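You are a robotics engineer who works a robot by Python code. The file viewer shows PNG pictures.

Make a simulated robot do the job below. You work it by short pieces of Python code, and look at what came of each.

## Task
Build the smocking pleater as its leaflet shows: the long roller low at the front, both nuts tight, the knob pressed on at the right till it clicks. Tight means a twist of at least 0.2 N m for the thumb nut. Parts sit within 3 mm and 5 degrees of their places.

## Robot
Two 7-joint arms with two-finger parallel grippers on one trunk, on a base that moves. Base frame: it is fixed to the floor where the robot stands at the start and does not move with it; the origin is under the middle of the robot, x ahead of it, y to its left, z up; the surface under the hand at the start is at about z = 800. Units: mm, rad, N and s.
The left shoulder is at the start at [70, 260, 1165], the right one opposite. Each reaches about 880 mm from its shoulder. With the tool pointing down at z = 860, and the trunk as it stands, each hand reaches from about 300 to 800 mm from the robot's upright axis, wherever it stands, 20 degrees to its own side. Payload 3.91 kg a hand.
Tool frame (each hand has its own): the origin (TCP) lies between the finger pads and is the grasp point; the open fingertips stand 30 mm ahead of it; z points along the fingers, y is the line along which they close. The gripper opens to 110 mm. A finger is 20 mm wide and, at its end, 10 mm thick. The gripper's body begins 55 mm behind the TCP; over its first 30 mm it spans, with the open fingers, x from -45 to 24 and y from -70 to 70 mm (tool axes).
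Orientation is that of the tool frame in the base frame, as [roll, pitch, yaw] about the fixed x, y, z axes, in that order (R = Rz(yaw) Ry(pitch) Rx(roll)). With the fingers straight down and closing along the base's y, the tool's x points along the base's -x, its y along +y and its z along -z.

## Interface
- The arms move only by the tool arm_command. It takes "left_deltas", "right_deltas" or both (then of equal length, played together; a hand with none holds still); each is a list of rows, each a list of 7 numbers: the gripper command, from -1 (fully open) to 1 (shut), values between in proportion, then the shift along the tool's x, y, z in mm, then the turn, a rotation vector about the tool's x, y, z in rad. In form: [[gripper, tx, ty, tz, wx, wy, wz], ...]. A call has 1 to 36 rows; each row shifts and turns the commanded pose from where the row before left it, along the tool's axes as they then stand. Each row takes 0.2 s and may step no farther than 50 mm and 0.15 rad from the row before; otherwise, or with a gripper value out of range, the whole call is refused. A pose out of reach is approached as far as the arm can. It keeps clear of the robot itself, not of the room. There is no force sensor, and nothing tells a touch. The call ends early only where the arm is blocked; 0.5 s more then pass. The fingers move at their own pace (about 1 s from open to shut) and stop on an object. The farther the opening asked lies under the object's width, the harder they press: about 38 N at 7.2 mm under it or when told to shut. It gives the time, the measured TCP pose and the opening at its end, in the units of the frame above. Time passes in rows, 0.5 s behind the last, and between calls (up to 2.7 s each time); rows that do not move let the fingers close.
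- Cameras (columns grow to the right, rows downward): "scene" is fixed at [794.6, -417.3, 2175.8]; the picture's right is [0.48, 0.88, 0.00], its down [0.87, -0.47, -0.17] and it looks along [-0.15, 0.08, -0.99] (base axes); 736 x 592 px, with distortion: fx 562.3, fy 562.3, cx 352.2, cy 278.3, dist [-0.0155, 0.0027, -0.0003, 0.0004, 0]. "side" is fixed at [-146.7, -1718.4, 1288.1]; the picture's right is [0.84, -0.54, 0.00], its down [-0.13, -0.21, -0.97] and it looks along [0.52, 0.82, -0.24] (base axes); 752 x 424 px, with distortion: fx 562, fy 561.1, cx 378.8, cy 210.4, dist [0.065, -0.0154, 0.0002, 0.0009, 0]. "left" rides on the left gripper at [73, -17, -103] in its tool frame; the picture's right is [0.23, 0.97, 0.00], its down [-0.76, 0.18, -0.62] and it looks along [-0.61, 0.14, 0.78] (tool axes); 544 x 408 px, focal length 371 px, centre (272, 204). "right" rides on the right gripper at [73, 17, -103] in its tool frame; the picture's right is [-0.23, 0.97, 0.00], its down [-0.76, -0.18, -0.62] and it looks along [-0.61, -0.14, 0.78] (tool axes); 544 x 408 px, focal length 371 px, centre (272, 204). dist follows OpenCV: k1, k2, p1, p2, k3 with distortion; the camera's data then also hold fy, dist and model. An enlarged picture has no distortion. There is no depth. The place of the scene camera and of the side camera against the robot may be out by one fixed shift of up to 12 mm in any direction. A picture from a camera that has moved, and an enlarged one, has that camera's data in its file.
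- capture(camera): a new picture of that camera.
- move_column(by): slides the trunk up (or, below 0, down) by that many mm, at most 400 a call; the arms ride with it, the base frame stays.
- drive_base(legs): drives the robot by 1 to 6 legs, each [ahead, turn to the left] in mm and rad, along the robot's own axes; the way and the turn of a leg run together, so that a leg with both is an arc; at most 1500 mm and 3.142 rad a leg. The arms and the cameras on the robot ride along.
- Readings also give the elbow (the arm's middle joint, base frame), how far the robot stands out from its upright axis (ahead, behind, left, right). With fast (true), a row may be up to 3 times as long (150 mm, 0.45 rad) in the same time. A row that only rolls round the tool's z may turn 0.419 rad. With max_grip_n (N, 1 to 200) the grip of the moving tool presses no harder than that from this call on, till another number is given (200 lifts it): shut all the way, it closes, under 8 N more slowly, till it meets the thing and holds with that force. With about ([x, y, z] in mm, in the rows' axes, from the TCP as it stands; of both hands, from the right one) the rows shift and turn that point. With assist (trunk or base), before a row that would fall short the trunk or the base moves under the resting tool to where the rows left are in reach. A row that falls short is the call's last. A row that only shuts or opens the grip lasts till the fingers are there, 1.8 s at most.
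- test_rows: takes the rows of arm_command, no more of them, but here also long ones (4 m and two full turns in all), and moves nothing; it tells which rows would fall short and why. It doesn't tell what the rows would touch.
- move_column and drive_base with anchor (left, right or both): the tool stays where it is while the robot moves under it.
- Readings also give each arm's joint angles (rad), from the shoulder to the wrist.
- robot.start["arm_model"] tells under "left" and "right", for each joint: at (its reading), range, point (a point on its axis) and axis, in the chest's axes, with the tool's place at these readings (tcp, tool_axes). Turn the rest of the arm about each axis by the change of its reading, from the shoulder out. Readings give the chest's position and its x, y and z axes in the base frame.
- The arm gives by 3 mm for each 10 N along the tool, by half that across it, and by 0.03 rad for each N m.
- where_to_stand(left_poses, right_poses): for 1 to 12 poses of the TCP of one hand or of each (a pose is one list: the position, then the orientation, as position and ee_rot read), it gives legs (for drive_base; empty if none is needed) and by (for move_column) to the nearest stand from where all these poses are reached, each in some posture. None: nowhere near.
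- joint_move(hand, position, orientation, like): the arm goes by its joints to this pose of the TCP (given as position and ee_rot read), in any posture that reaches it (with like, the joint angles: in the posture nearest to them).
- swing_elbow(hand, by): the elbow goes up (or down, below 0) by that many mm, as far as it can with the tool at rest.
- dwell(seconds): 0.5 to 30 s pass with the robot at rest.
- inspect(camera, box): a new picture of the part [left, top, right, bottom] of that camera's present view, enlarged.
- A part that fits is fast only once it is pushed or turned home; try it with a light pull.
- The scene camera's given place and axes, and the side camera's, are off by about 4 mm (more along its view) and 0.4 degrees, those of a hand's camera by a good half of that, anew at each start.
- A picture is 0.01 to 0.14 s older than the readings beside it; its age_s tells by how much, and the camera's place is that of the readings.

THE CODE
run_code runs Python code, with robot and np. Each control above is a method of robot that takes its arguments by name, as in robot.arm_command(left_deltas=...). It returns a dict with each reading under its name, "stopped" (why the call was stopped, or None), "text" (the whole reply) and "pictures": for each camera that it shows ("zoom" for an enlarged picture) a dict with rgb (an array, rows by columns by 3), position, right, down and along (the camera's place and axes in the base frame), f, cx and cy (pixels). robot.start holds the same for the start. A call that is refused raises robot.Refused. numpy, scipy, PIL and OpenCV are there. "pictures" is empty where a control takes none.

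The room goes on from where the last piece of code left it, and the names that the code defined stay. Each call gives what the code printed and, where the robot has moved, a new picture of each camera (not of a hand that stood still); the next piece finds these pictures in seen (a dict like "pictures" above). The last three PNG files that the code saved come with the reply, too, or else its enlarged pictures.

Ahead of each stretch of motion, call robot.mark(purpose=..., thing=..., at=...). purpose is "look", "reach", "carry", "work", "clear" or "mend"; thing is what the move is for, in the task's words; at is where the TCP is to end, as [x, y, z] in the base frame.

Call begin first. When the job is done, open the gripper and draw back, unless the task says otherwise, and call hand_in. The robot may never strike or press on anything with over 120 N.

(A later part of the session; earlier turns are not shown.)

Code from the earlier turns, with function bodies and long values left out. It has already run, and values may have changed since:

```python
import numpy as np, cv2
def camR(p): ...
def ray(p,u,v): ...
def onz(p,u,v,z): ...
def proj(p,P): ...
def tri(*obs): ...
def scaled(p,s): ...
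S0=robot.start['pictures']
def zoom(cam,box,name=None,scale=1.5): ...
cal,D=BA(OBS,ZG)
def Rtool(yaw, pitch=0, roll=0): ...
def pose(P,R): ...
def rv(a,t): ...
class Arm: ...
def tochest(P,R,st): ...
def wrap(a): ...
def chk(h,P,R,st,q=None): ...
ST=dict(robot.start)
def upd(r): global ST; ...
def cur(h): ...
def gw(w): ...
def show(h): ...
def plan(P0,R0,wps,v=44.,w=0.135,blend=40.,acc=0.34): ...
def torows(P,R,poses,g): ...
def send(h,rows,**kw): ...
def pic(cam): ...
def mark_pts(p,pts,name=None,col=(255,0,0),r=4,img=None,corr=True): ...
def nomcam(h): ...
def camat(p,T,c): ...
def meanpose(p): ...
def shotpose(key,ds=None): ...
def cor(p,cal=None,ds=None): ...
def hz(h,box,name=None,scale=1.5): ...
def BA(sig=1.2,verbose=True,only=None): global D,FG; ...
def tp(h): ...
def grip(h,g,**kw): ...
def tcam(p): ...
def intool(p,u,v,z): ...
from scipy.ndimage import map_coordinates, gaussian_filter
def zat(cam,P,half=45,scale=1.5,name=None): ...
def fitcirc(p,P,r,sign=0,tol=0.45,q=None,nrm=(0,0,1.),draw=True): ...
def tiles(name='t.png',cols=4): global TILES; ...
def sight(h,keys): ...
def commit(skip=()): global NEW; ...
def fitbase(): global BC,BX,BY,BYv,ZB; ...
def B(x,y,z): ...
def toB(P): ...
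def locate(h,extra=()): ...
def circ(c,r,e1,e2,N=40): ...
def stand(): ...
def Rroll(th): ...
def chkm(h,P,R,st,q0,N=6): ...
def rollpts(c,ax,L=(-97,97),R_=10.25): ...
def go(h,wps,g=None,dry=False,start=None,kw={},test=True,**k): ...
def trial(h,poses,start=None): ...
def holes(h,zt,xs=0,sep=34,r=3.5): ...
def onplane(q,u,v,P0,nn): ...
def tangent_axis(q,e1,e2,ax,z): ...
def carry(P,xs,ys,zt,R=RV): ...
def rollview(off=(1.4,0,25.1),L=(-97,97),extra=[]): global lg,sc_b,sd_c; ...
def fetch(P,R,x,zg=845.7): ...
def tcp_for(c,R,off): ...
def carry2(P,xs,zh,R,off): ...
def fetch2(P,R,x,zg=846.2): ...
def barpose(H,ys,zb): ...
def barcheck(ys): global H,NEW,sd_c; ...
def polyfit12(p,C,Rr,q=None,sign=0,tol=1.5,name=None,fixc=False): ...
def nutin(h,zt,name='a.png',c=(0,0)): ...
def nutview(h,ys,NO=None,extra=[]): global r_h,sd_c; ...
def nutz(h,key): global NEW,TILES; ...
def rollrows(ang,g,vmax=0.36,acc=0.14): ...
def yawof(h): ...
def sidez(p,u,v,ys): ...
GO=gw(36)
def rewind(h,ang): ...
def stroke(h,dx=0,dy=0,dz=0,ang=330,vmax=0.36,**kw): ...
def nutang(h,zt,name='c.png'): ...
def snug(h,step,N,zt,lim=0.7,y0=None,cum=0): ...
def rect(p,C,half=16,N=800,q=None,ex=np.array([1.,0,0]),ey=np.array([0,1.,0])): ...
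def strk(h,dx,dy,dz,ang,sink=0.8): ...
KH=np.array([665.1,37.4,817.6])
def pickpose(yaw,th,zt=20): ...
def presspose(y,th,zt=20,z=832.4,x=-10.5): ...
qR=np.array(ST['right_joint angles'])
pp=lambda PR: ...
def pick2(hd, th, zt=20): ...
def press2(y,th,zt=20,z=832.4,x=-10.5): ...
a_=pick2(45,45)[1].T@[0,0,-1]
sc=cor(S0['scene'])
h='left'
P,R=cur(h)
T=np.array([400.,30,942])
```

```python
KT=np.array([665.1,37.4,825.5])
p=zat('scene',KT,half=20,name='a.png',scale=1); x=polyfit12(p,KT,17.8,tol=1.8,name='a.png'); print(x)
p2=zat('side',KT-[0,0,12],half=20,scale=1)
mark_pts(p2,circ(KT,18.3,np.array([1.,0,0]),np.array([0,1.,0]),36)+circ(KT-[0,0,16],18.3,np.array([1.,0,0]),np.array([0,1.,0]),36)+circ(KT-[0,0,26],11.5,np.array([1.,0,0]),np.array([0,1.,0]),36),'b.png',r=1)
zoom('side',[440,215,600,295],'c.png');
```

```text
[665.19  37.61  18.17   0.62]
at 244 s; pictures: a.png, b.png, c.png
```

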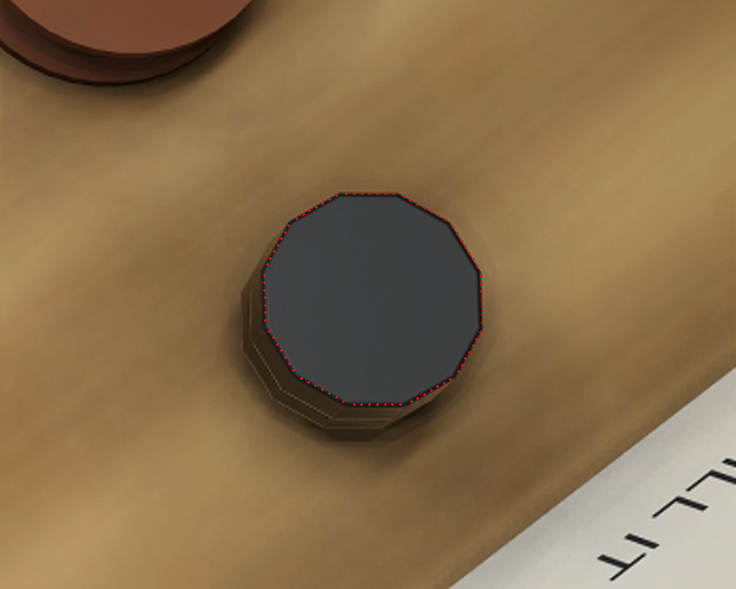

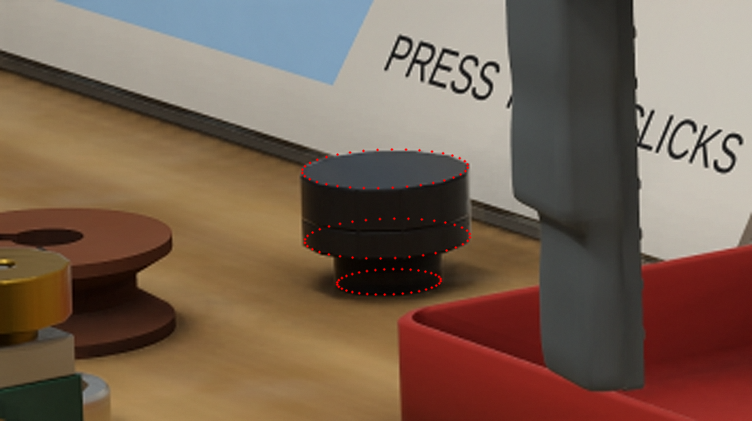

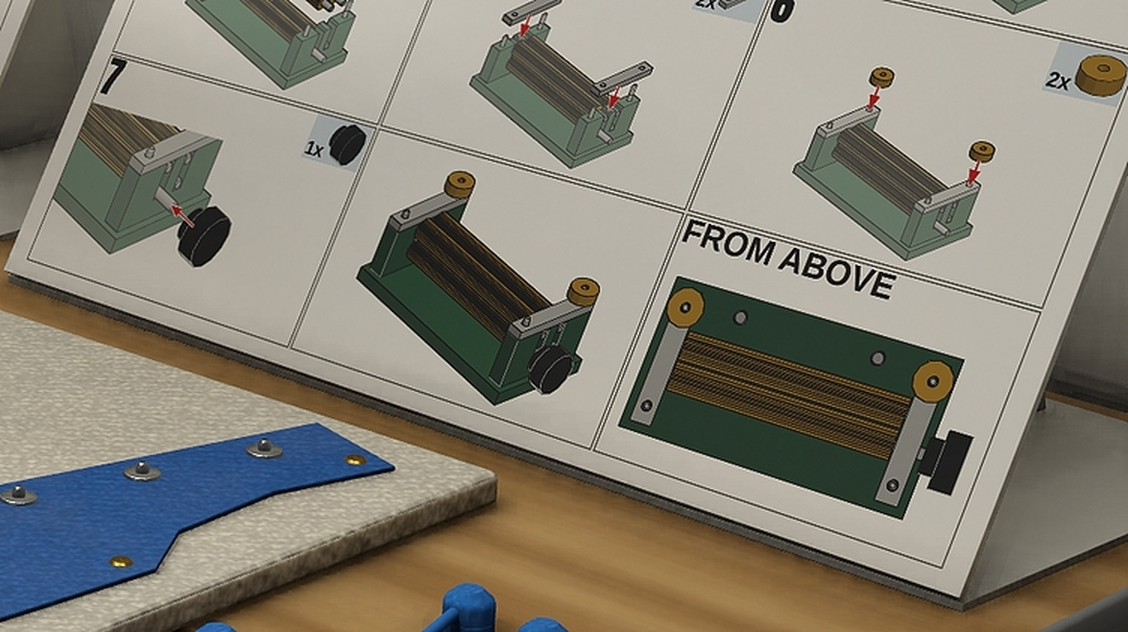

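```python
KH=np.array([665.2,37.6,817.5]); TH=47
HP={'tips':np.array([[x,y,30] for x in(-10,10) for y in(-40,40)],float),
    'body':np.array([[x,y,z] for x in(-45,24) for y in(-70,70) for z in(-55,-85)],float),
    'cam':np.array([[x,y,z] for x in(60,108) for y in(-10,45) for z in(-88,-138)],float),
    'wrist':np.array([[55*np.cos(a),55*np.sin(a),z] for a in np.arange(0,6.28,0.785) for z in(-150,-280)],float)}
def sweep(h,wps,start=None,**k):
    P,R=start or tp(h)
    for Pp,Rr,u in plan(P,R,wps,**k):
        s='u %.2f P %s '%(u,Pp.round())
        for kk,v in HP.items():
            W=Pp+v@Rr.T; i=W[:,2].argmin(); s+='| %s low %s xmax %.0f '%(kk,W[i].round(),W[:,0].max())
        print(s)
Pk,Rk=pick2(60.6,TH); Ph=Pk-Rk[:,2]*36
wp=[(np.array([565,-250,955.]),Rtool(175,-14)),(Ph-Rk[:,2]*30+[0,0,10],Rtool(238,-44)),(Ph,Rk,20)]
sweep('right',wp,w=0.145); go('right',wp+[(Pk,Rk)],dry=True,w=0.145);
```

```text
u 0.02 P [ 509. -450.  943.] | tips low [ 470. -439.  913.] xmax 550 | body low [ 441. -402.  998.] xmax 581 | cam low [ 462. -508. 1032.] xmax 517 | wrist low [ 511. -394. 1093.] xmax 564 
u 0.06 P [ 512. -441.  944.] | tips low [ 472. -433.  913.] xmax 553 | body low [ 440. -398.  997.] xmax 582 | cam low [ 468. -501. 1032.] xmax 525 | wrist low [ 470. -401. 1093.] xmax 565 
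u 0.14 P [ 516. -426.  945.] | tips low [ 476. -423.  913.] xmax 558 | body low [ 439. -390.  996.] xmax 587 | cam low [ 478. -489. 1034.] xmax 540 | wrist low [ 468. -389. 1092.] xmax 566 
u 0.23 P [ 521. -407.  946.] | tips low [ 482. -410.  914.] xmax 564 | body low [ 439. -382.  996.] xmax 593 | cam low [ 491. -474. 1035.] xmax 558 | wrist low [ 466. -375. 1092.] xmax 567 
u 0.32 P [ 527. -389.  947.] | tips low [ 488. -398.  914.] xmax 569 | body low [ 440. -374.  995.] xmax 596 | cam low [ 504. -457. 1037.] xmax 574 | wrist low [ 464. -362. 1092.] xmax 567 
u 0.41 P [ 532. -370.  948.] | tips low [ 496. -385.  915.] xmax 573 | body low [ 444. -367.  995.] xmax 598 | cam low [ 518. -439. 1039.] xmax 590 | wrist low [ 464. -350. 1091.] xmax 571 
u 0.50 P [ 537. -352.  949.] | tips low [ 504. -372.  916.] xmax 577 | body low [ 448. -360.  994.] xmax 599 | cam low [ 531. -421. 1042.] xmax 604 | wrist low [ 483. -301. 1091.] xmax 573 
u 0.59 P [ 542. -333.  950.] | tips low [ 513. -358.  917.] xmax 580 | body low [ 455. -353.  994.] xmax 598 | cam low [ 544. -401. 1044.] xmax 616 | wrist low [ 480. -288. 1090.] xmax 575 
u 0.68 P [ 547. -314.  951.] | tips low [ 522. -344.  918.] xmax 582 | body low [ 463. -346.  995.] xmax 596 | cam low [ 557. -379. 1046.] xmax 627 | wrist low [ 477. -276. 1089.] xmax 575 
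u 0.77 P [ 552. -296.  952.] | tips low [ 532. -330.  920.] xmax 584 | body low [ 472. -338.  995.] xmax 593 | cam low [ 570. -357. 1049.] xmax 636 | wrist low [ 475. -265. 1089.] xmax 575 
u 0.87 P [ 557. -277.  953.] | tips low [ 543. -314.  921.] xmax 585 | body low [ 483. -329.  996.] xmax 588 | cam low [ 582. -334. 1051.] xmax 642 | wrist low [ 474. -255. 1088.] xmax 577 
u 0.96 P [ 563. -259.  953.] | tips low [ 554. -298.  921.] xmax 585 | body low [ 496. -320.  995.] xmax 584 | cam low [ 593. -310. 1052.] xmax 647 | wrist low [ 475. -247. 1086.] xmax 581 
u 1.06 P [ 569. -236.  950.] | tips low [ 567. -275.  917.] xmax 588 | body low [ 510. -305.  989.] xmax 579 | cam low [ 602. -283. 1050.] xmax 650 | wrist low [ 476. -236. 1079.] xmax 582 
u 1.18 P [ 577. -208.  943.] | tips low [ 582. -247.  909.] xmax 601 | body low [ 525. -286.  977.] xmax 590 | cam low [ 610. -254. 1043.] xmax 656 | wrist low [ 478. -224. 1066.] xmax 581 
u 1.30 P [ 586. -181.  935.] | tips low [ 597. -217.  901.] xmax 615 | body low [ 541. -266.  964.] xmax 604 | cam low [ 619. -226. 1036.] xmax 662 | wrist low [ 482. -213. 1052.] xmax 581 
u 1.41 P [ 594. -154.  926.] | tips low [ 611. -187.  892.] xmax 628 | body low [ 559. -244.  951.] xmax 618 | cam low [ 626. -197. 1028.] xmax 667 | wrist low [ 489. -203. 1036.] xmax 582 
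u 1.53 P [ 602. -126.  918.] | tips low [ 625. -156.  885.] xmax 641 | body low [ 578. -221.  938.] xmax 631 | cam low [ 634. -169. 1021.] xmax 671 | wrist low [ 498. -191. 1020.] xmax 589 
u 1.65 P [610. -99. 910.] | tips low [ 639. -125.  877.] xmax 653 | body low [ 597. -196.  926.] xmax 645 | cam low [ 642. -140. 1014.] xmax 675 | wrist low [ 509. -180. 1004.] xmax 597 
u 1.77 P [618. -71. 902.] | tips low [652. -92. 870.] xmax 664 | body low [ 617. -170.  915.] xmax 658 | cam low [ 649. -112. 1006.] xmax 678 | wrist low [ 524. -167.  988.] xmax 607 
u 1.88 P [626. -44. 894.] | tips low [664. -60. 864.] xmax 674 | body low [ 637. -143.  904.] xmax 671 | cam low [656. -84. 999.] xmax 680 | wrist low [ 540. -154.  972.] xmax 616 
u 1.97 P [632. -24. 887.] | tips low [673. -35. 858.] xmax 681 | body low [ 652. -122.  896.] xmax 680 | cam low [661. -63. 992.] xmax 681 | wrist low [ 554. -143.  959.] xmax 624 
u 2.31 P [638. -11. 876.] | tips low [679. -20. 848.] xmax 687 | body low [ 661. -108.  884.] xmax 686 | cam low [666. -52. 981.] xmax 684 | wrist low [ 563. -135.  944.] xmax 630 
u 2.81 P [643.  -2. 861.] | tips low [685.  -9. 834.] xmax 692 | body low [668. -98. 867.] xmax 692 | cam low [671. -44. 966.] xmax 687 | wrist low [ 570. -129.  925.] xmax 637 
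u 3.00 P [645.   2. 856.] | tips low [618.  35. 828.] xmax 694 | body low [549. -25. 860.] xmax 694 | cam low [625. -14. 960.] xmax 689 | wrist low [ 573. -126.  918.] xmax 639 
26 rows every row is in reach
at 244 s; pictures: scene, side
```

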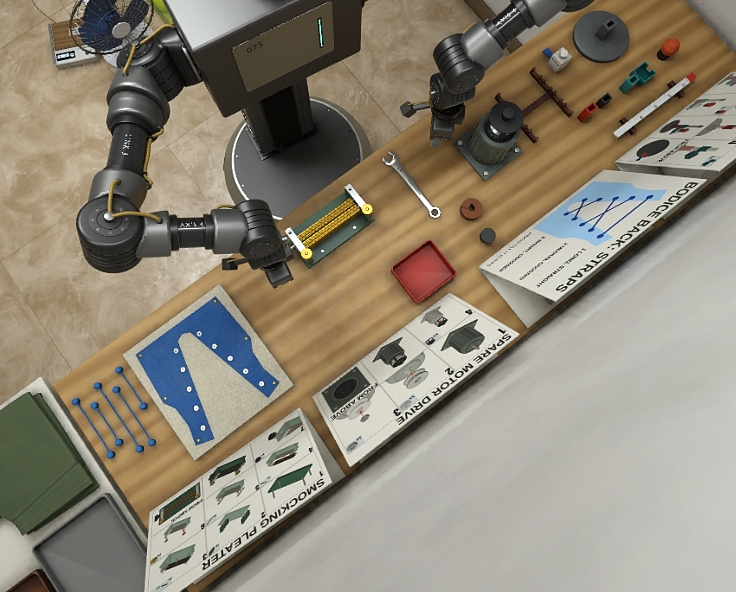

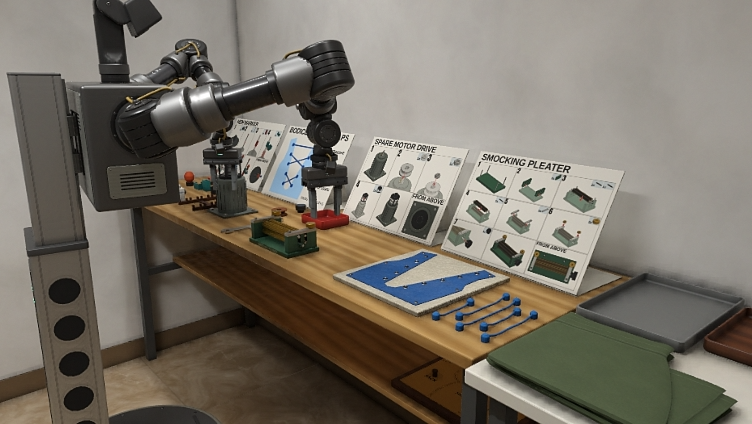

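```python
p=zoom('scene',[380,180,520,310],scale=1.5)
W=[Pk+Rk@[-45,y,-55] for y in np.linspace(-70,70,29)]+[Pk+Rk@[-45,y,z] for y in (-70,70) for z in np.linspace(-55,-85,7)]+[Pk+Rk@[x,y,30] for x in(-10,10) for y in(-38,-28,28,38)]
mark_pts(p,W,'a.png',r=2); print(Pk,W[0],W[28])
for uv in [(429,241),(455,273),(419,303),(391,271)]: print(onz(cor(S0['scene']),*uv,830))
```

```text
[658.02  24.86 831.14] [562.22  -2.56 835.74] [684.19 -71.29 835.74]
[607.35 -99.37 830.  ]
[707.09 -84.3  830.  ]
[ 728.22 -197.97  830.  ]
[ 627.26 -218.25  830.  ]
at 244 s; pictures: a.png
```

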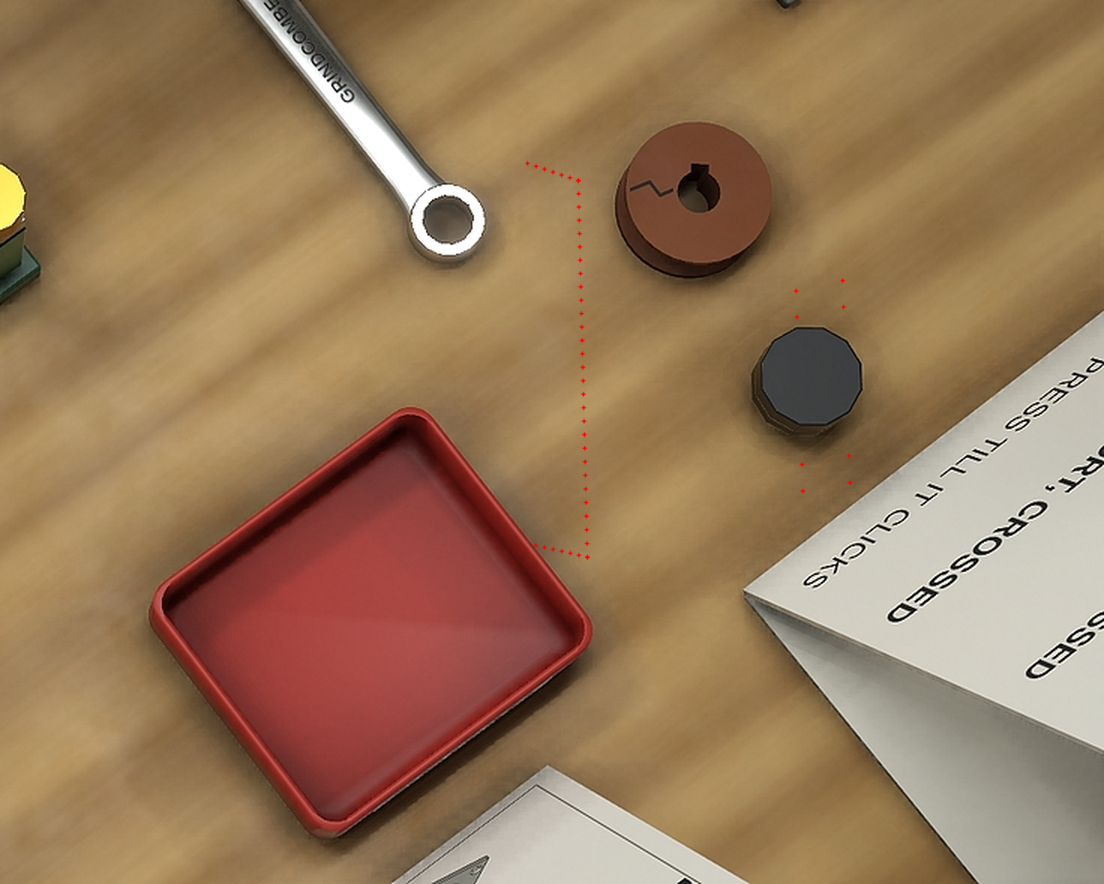

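```python
h='right'
robot.mark(purpose='reach',thing='knob',at=[float(x) for x in Pk])
go(h,wp,g=gw(52),w=0.145)
p=zat(h,KT,half=80,scale=1.5); x=polyfit12(p,KT,18.1,tol=3,name='a.png'); print(x)
zoom('side',[250,170,370,238],'b.png');
```

```text
right t 249.0 P [644.2   1.1 858.8] yaw -119.55 z-axis [ 358.  641. -679.] w 51.5 q [1.518, -0.257, -2.075, 1.033, -0.33, -0.061, -1.232] el [459.2, -364.8, 1134.0] base [32.0, -220.7, -0.002] chest z 1170.7
  off by [-0.89 -0.82  3.11] [5.6 0.4 0.7] rows 24
[664.74  37.69  18.34  30.71]
at 249 s; pictures: scene, right, side, a.png, b.png
```

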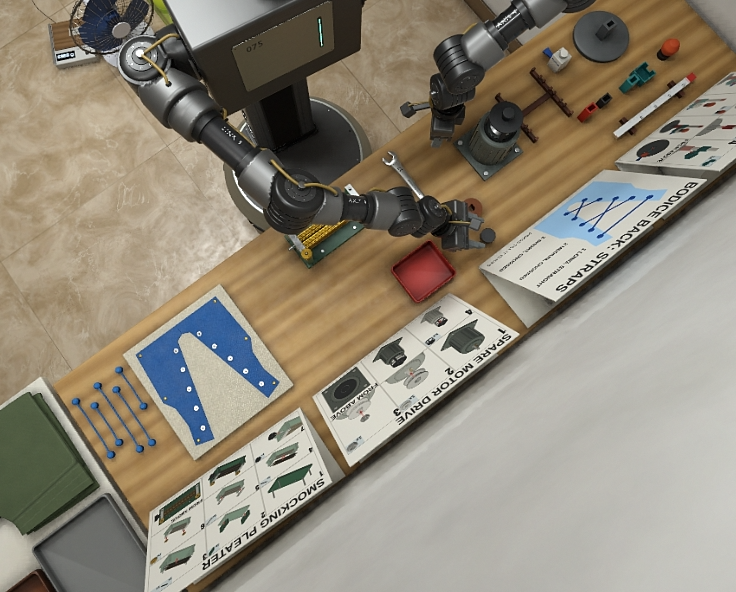

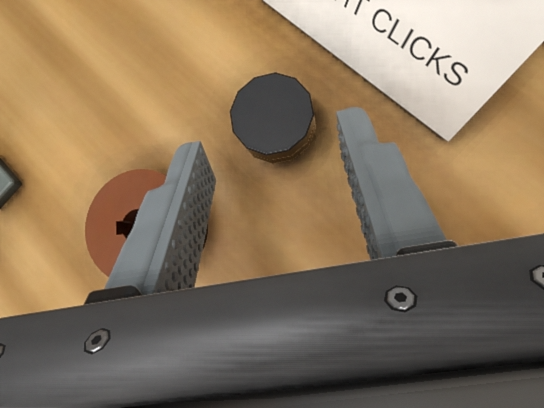

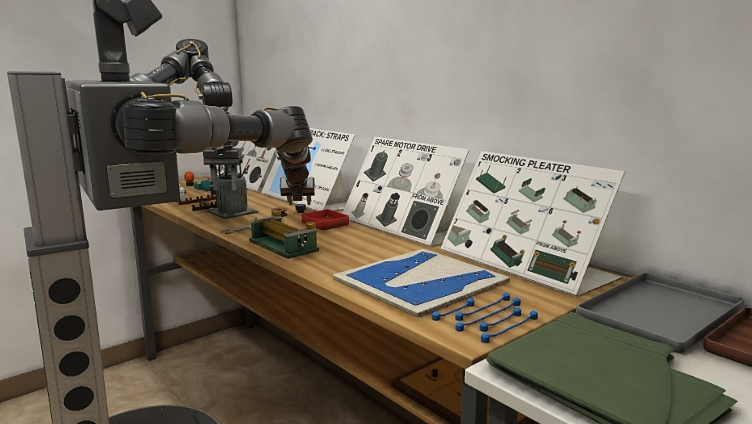

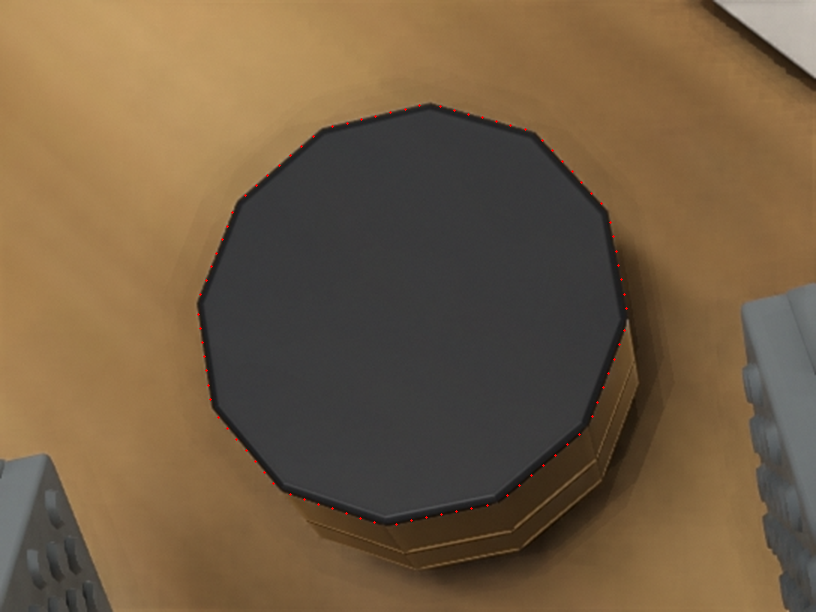

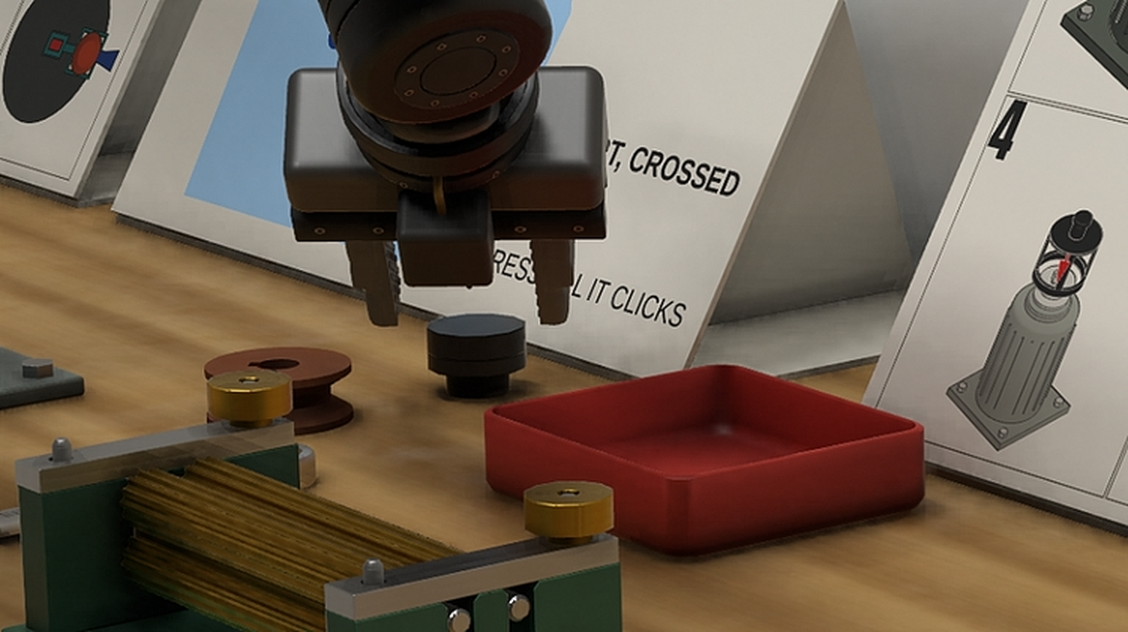

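```python
h='right'; P,R=tp(h); print(P,cur(h)[0])
w=ST['right_gripper_width']
p2=zat('side',P+R@[0,0,30],half=26,scale=1.5)
pts=[P+R@[x,s*(w/2+d),30] for x in(-10,10) for s in(-1,1) for d in(0,10)]
pts+=circ(KT,18.3,np.array([1.,0,0]),np.array([0,1.,0]),36)
mark_pts(p2,pts,'a.png',r=2)
ps=zat('scene',B(34,90,880.7),half=20,scale=1); print('nut by scene',polyfit12(ps,B(34,90,880.7),12.9,tol=1.2,name='b.png'))
ps=zat('scene',KT,half=20,scale=1); print('knob by scene',polyfit12(ps,KT,18.1,tol=1.2,name='c.png'))
```

```text
[644.03   1.25 858.77] [644.2   1.1 858.8]
nut by scene [ 475.83 -200.64   14.77   17.66]
knob by scene [664.89  37.57  18.08  30.88]
at 249 s; pictures: a.png, b.png, c.png
```

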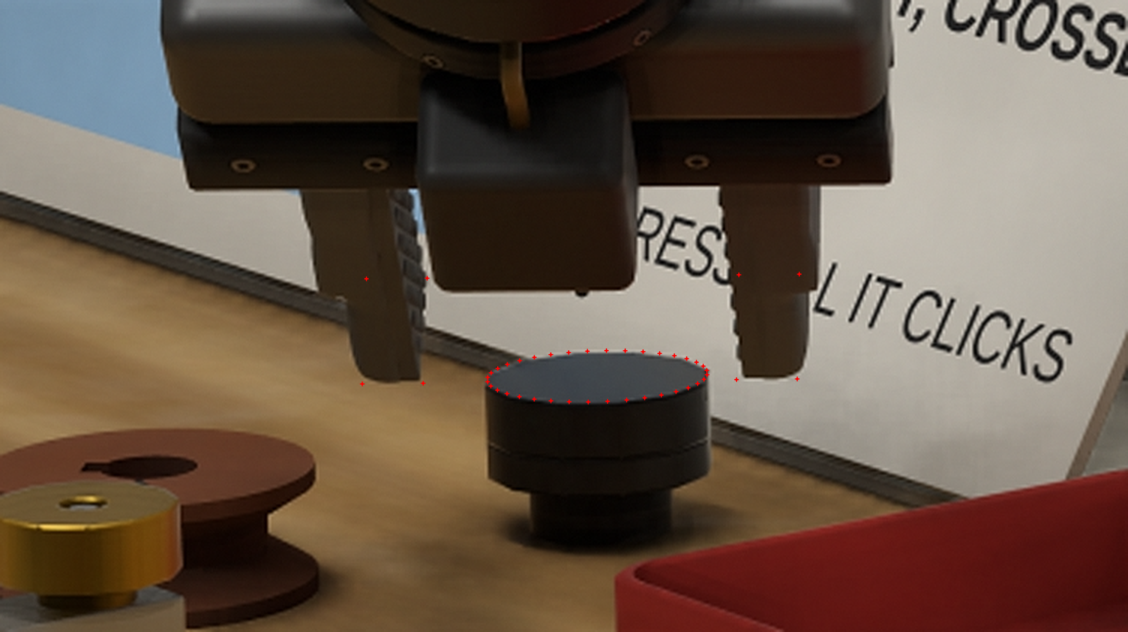

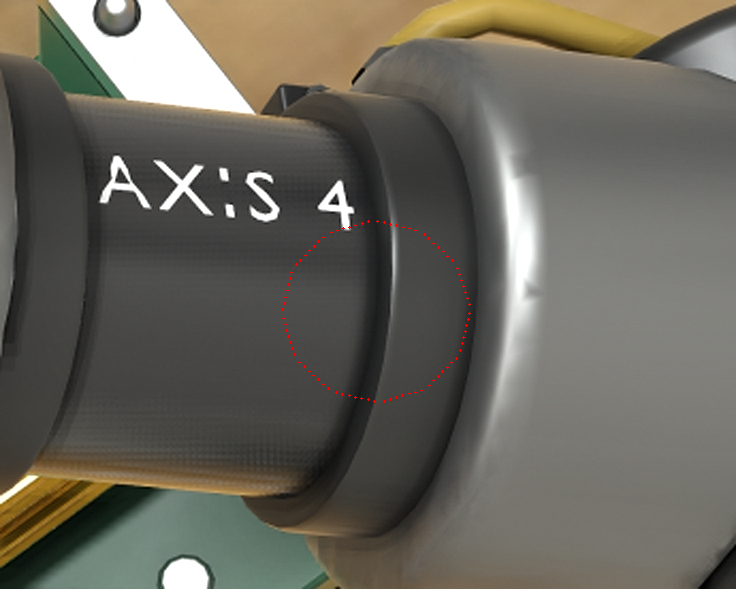

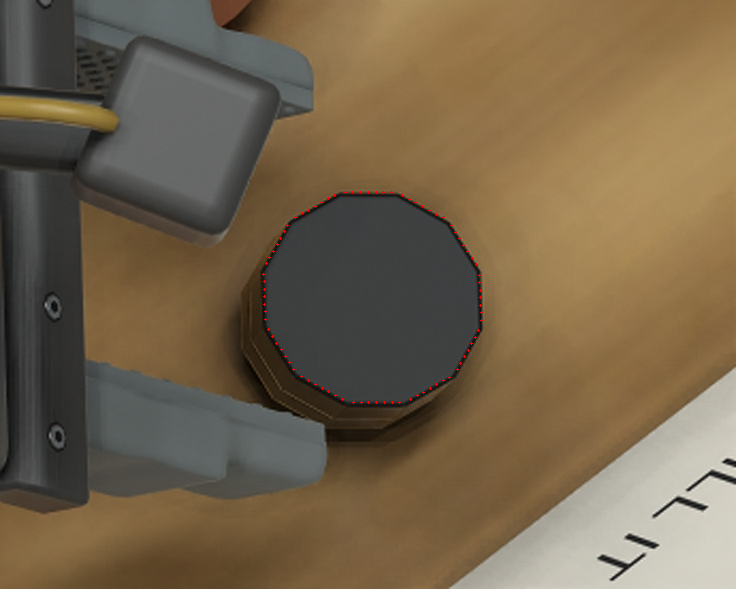

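```python
h='right'
KH=np.array([664.85,37.65,817.5]); Pk,Rk=pick2(60.7,TH); Pk=Pk+[0,0,0.5]
go(h,[(Pk,Rk,16)],g=gw(50))
p=zat(h,KT,half=90,scale=1.5); xb=polyfit12(p,KT,18.25,tol=2.1,name='a.png'); print(xb)
P,R=tp(h); print('head centre in tool',R.T@(np.r_[xb[:2],817.5]-P))
p2=zat('side',KT,half=26,scale=1.5,name='b.png')
```

```text
right t 250.6 P [658.2  25.7 832.9] yaw -119.55 z-axis [ 358.  641. -679.] w 49.6 q [1.401, -0.367, -2.056, 0.747, -0.344, 0.045, -1.342] el [435.7, -322.0, 1098.5] base [32.0, -220.7, -0.002] chest z 1171.2
  off by [0.51 0.81 1.26] [ 5.6  0.4 -1. ] rows 4
[664.78  38.7   18.45   0.44]
head centre in tool [-2.17  0.51 21.14]
at 251 s; pictures: scene, right, side, a.png, b.png
```

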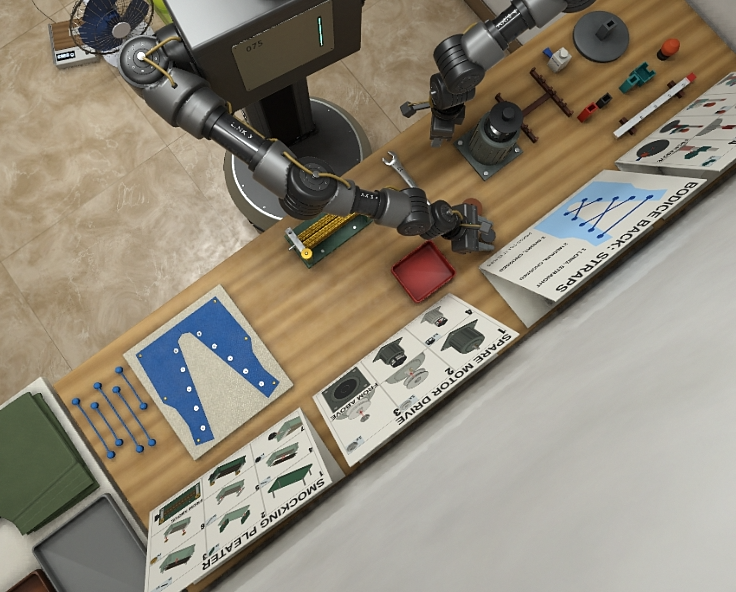

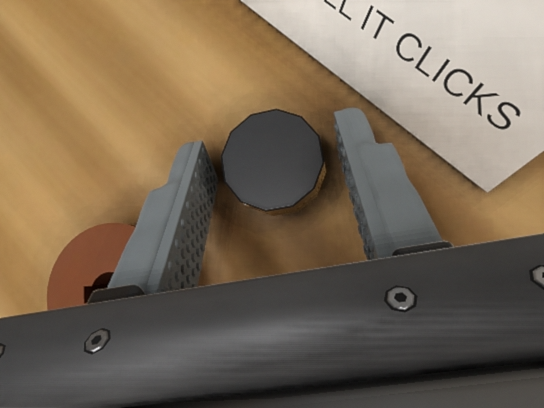

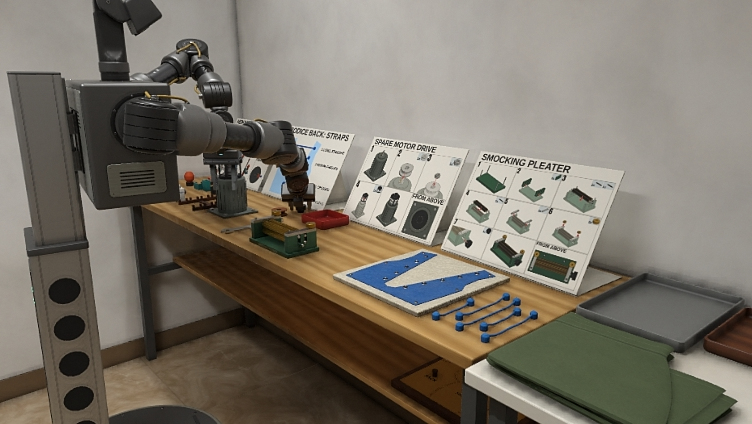

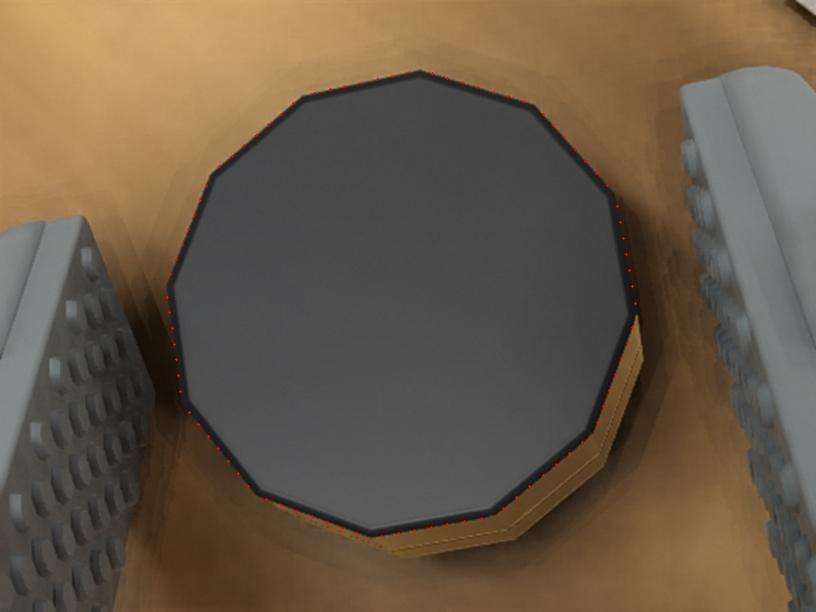

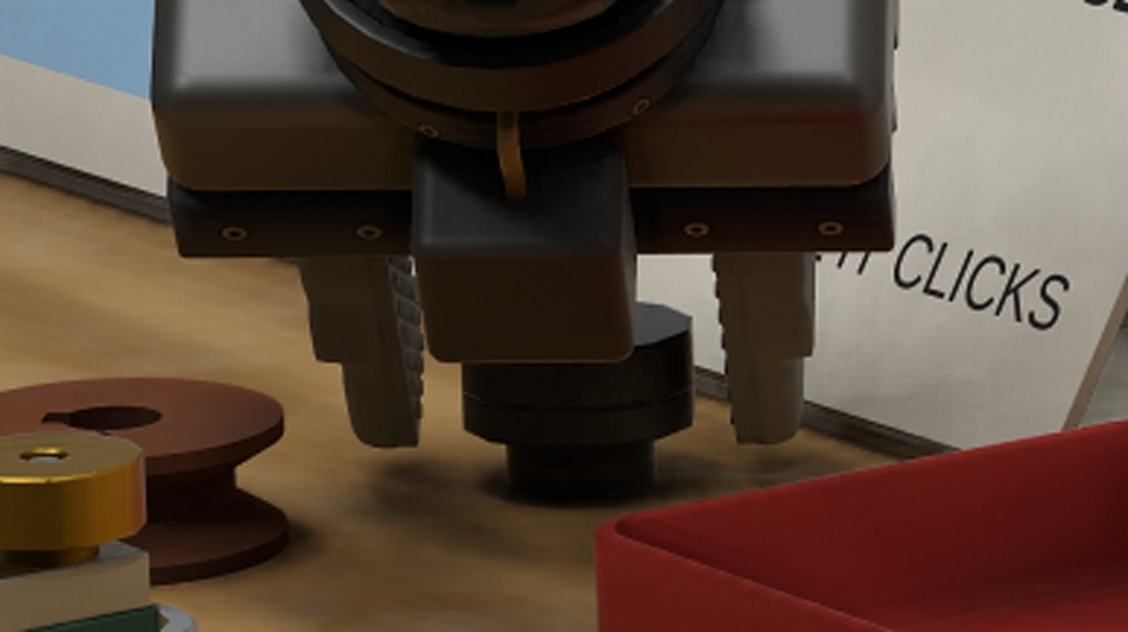

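```python
h='right'
grip(h,1.0,max_grip_n=200)
p=zat(h,KT,half=90,scale=1.5); xg=polyfit12(p,KT,18.3,tol=2.1,name='a.png'); print(xg)
P,R=tp(h); KA=R.T@[0,0,-1.]; print('top centre in tool',R.T@(np.r_[xg[:2],825.5]-P),'axis',KA)
pg=p; PG,RG=P.copy(),R.copy()
p2=zat('side',KT,half=26,scale=1.5,name='b.png')
```

```text
right t 252.2 P [658.5  25.7 833.3] yaw -118.98 z-axis [ 358.  641. -679.] w 36.7 q [1.403, -0.37, -2.059, 0.747, -0.344, 0.04, -1.344] el [434.8, -324.1, 1099.5] base [32.0, -220.7, -0.002] chest z 1171.3
[664.73  38.29  18.33   0.34]
top centre in tool [ 3.34  0.09 15.3 ] axis [-0.73 -0.    0.68]
at 252 s; pictures: scene, right, side, a.png, b.png
```

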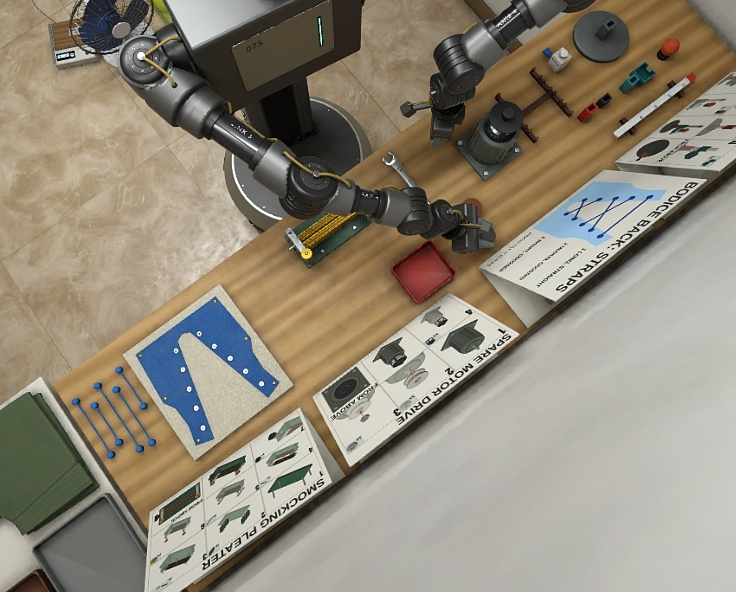

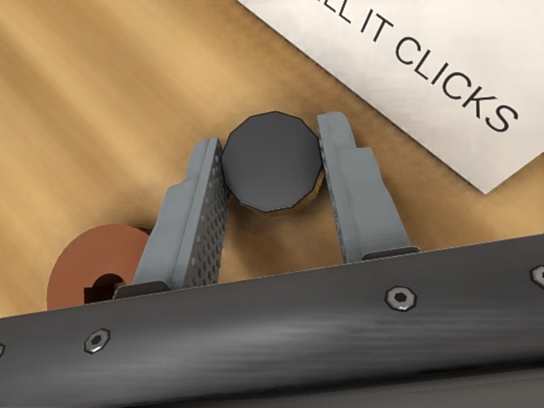

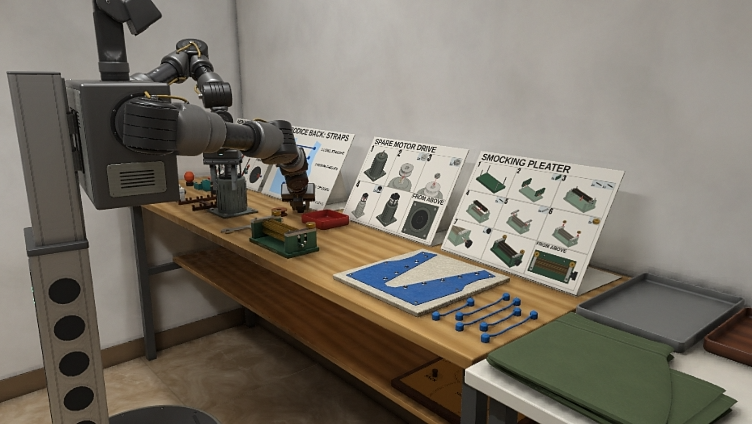

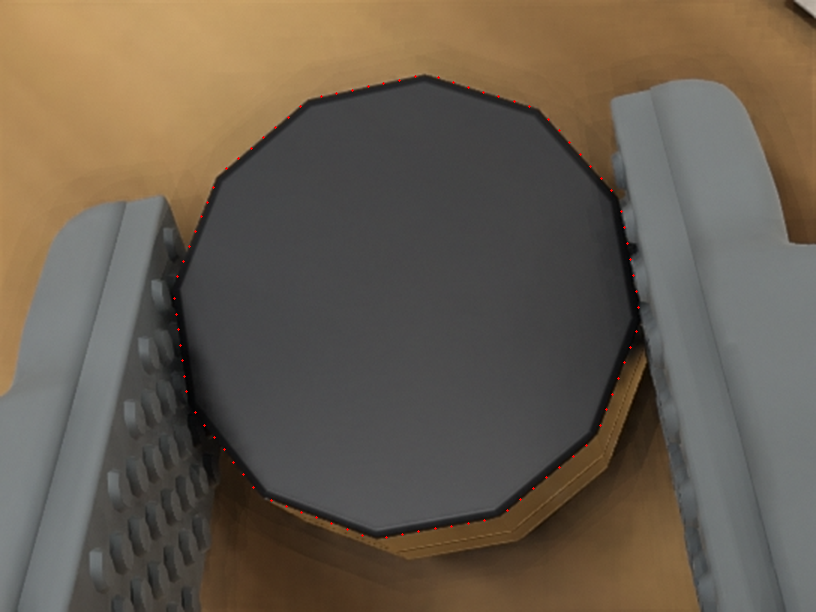

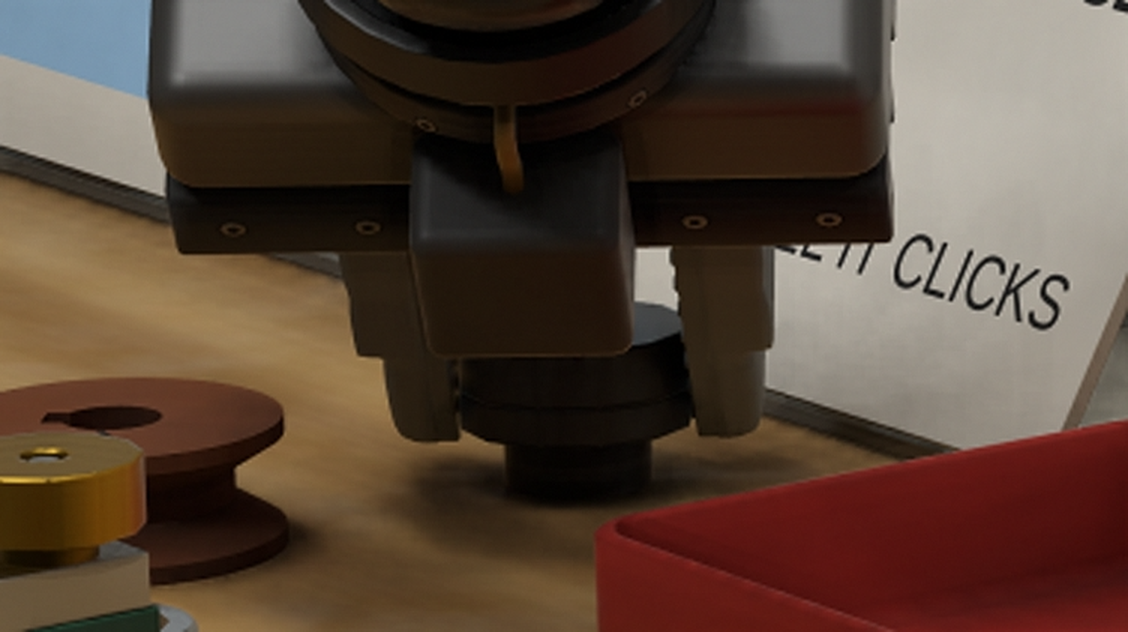

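```python
KTt=RG.T@(np.r_[xg[:2],825.5]-PG); KO=KTt+26*KA; print(KTt,KA,KO)
u,v=proj(cor(S0['side']),B(0,-105,845))[0]; sd=zoom('side',[u-24,v-13.5,u+24,v+13.5],scale=1.6)
UP=np.array([0,0,1.])
pts=[]
for x,y,z in [(-10.5,-115.6,832.4),(-10.5,-100,852.4),(10.5,-100,852.4),(10.5,-100,832.4)]:
    pts+=circ(B(x,y,z),3,BX,UP,16)
pts+=[B(x,-98,z) for x in(-46,46) for z in (810.93,858.9,867)]
mark_pts(sd,pts,'a.png',r=1)
u,v=proj(cor(S0['scene']),B(-10,-105,835))[0]; sc=zoom('scene',[u-22,v-17.7,u+22,v+17.7],scale=1.5)
mark_pts(sc,[B(-10.5+s*4,y,832.4) for s in(-1,1) for y in np.arange(-115.6,-97,2)]+[B(x,-98,867) for x in np.arange(-46,47,4)],'b.png',r=1)
print(list(D.keys()))
```

```text
[ 3.34  0.09 15.3 ] [-0.73 -0.    0.68] [-15.73   0.04  32.97]
['pFL', 'pBL', 'pFR', 'pBR', 'sL', 'sR', 'cFR', 'cBR', 'cBL', 'barA1', 'barA2', 'barB1', 'barB2', 'nut1', 'f1a', 'f1b', 'f2a', 'f2b', 'nut2', 'knob', 'pul', 'mFR', 'mBR', 'mFL', 'r1R', 'r2R']
at 252 s; pictures: a.png, b.png
```

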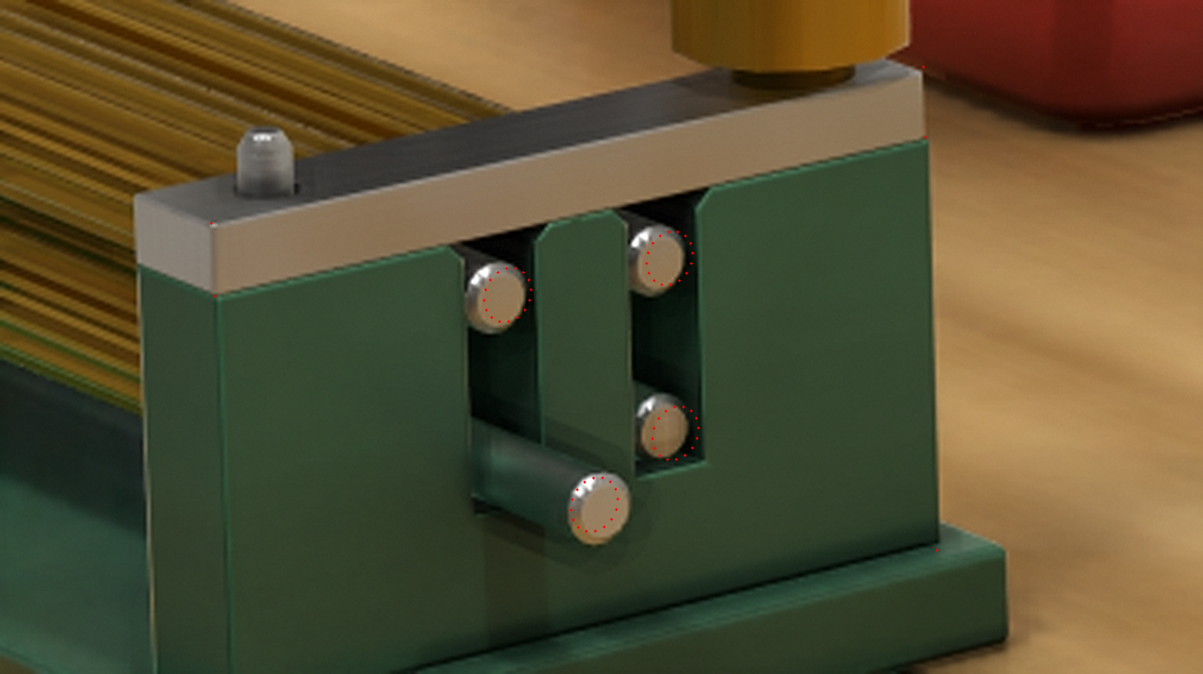

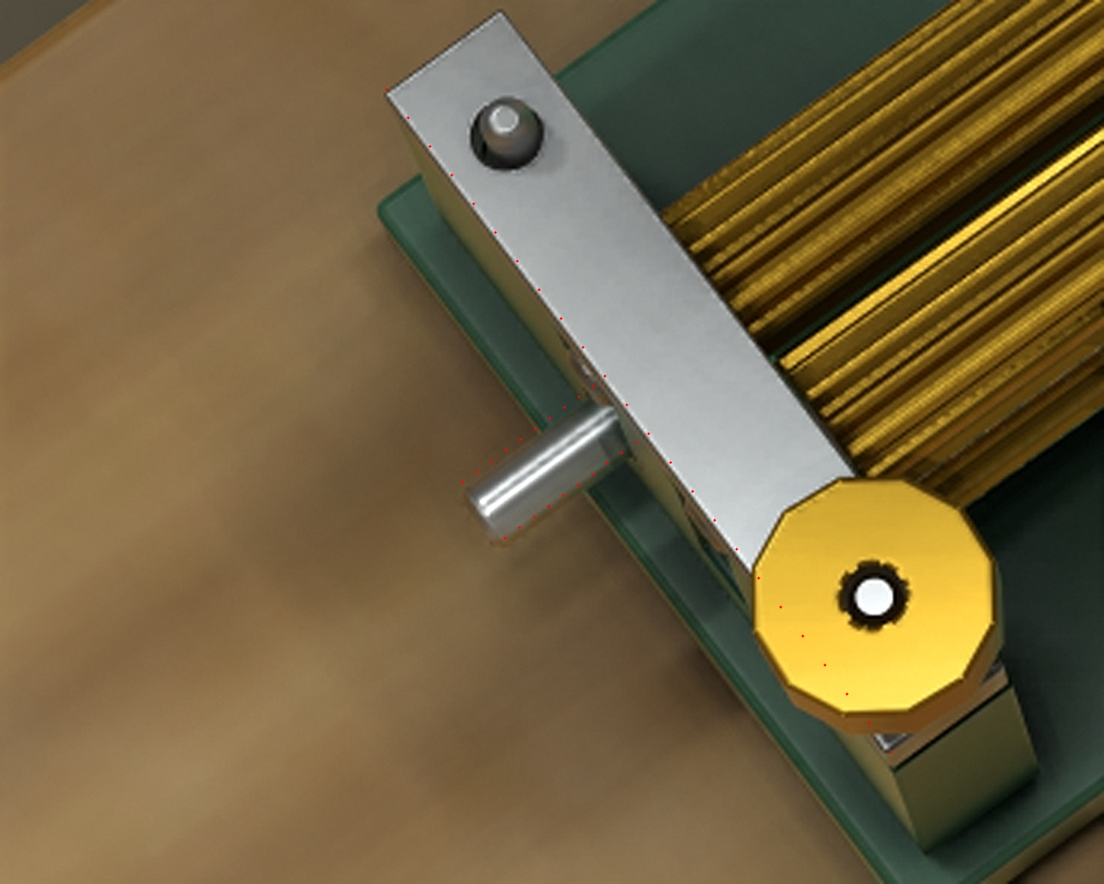

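```python
TILES=[]
res={}
for k,c in {'tip':(-9.8,-115.8,832.0),'uF':(-10.3,-98.7,852.3),'uB':(10.3,-98.7,852.3),'lB':(10.3,-98.7,832.2)}.items():
    uv,Pc,r=fitcirc(sd,B(*c),3.1,0,tol=0.2,nrm=BYv); res[k]=uv; print(k,uv,toB(Pc),round(r,2))
tiles()
# stub edges from above
g=gaussian_filter(sc['rgb'].astype(float),(1,1,0)); q=cor(sc)
def prof(A,d,ss):
    uv=proj(q,A+ss[:,None]*d); return np.array([map_coordinates(g[...,c],[uv[:,1],uv[:,0]],order=1) for c in range(3)]).T
ss=np.arange(-7,7.01,0.05)
for y in (-113,-110,-107):
    pr=np.mean([prof(B(-10,y+dy,832.0),BX,ss) for dy in(-1,-.5,0,.5,1)],0); c=pr[:,2]/pr[:,0]; gr=np.gradient(c)
    print(y,'edges',-10+ss[gr.argmax()],-10+ss[gr.argmin()])
pr=np.mean([prof(B(-10+dx,-115.6,832.0),BYv,ss) for dx in(-1,0,1)],0); print('tip',-115.6+ss[np.gradient(pr[:,2]/pr[:,0]).argmax()])
for nm,uv in(('bar front outer',(386,94)),('bar front inner',(501,12)),('pin tip',(504,119)),('stud tip',(874,597))):
    z={'pin tip':872.5,'stud tip':879.4}.get(nm,867); print(nm,toB(onz(q,*uv,z)))
```

```text
tip [604.39 505.77] [  -9.31 -115.8   832.  ] 3.37
uF [499.5  294.28] [-10.64 -98.7  852.16] 3.41
uB [659.92 261.99] [ 10.12 -98.7  851.7 ] 3.03
lB [663.92 430.27] [  9.92 -98.7  832.5 ] 3.0
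-113 edges -13.100000000000014 -6.550000000000036
-110 edges -13.100000000000014 -6.550000000000036
-107 edges -13.150000000000013 -6.500000000000037
tip -116.15000000000002
bar front outer [-45.53 -98.34 867.  ]
bar front inner [-45.39 -83.01 867.  ]
pin tip [-34.05 -90.17 872.5 ]
stud tip [ 34.   -90.17 879.4 ]
at 252 s; pictures: t.png
```

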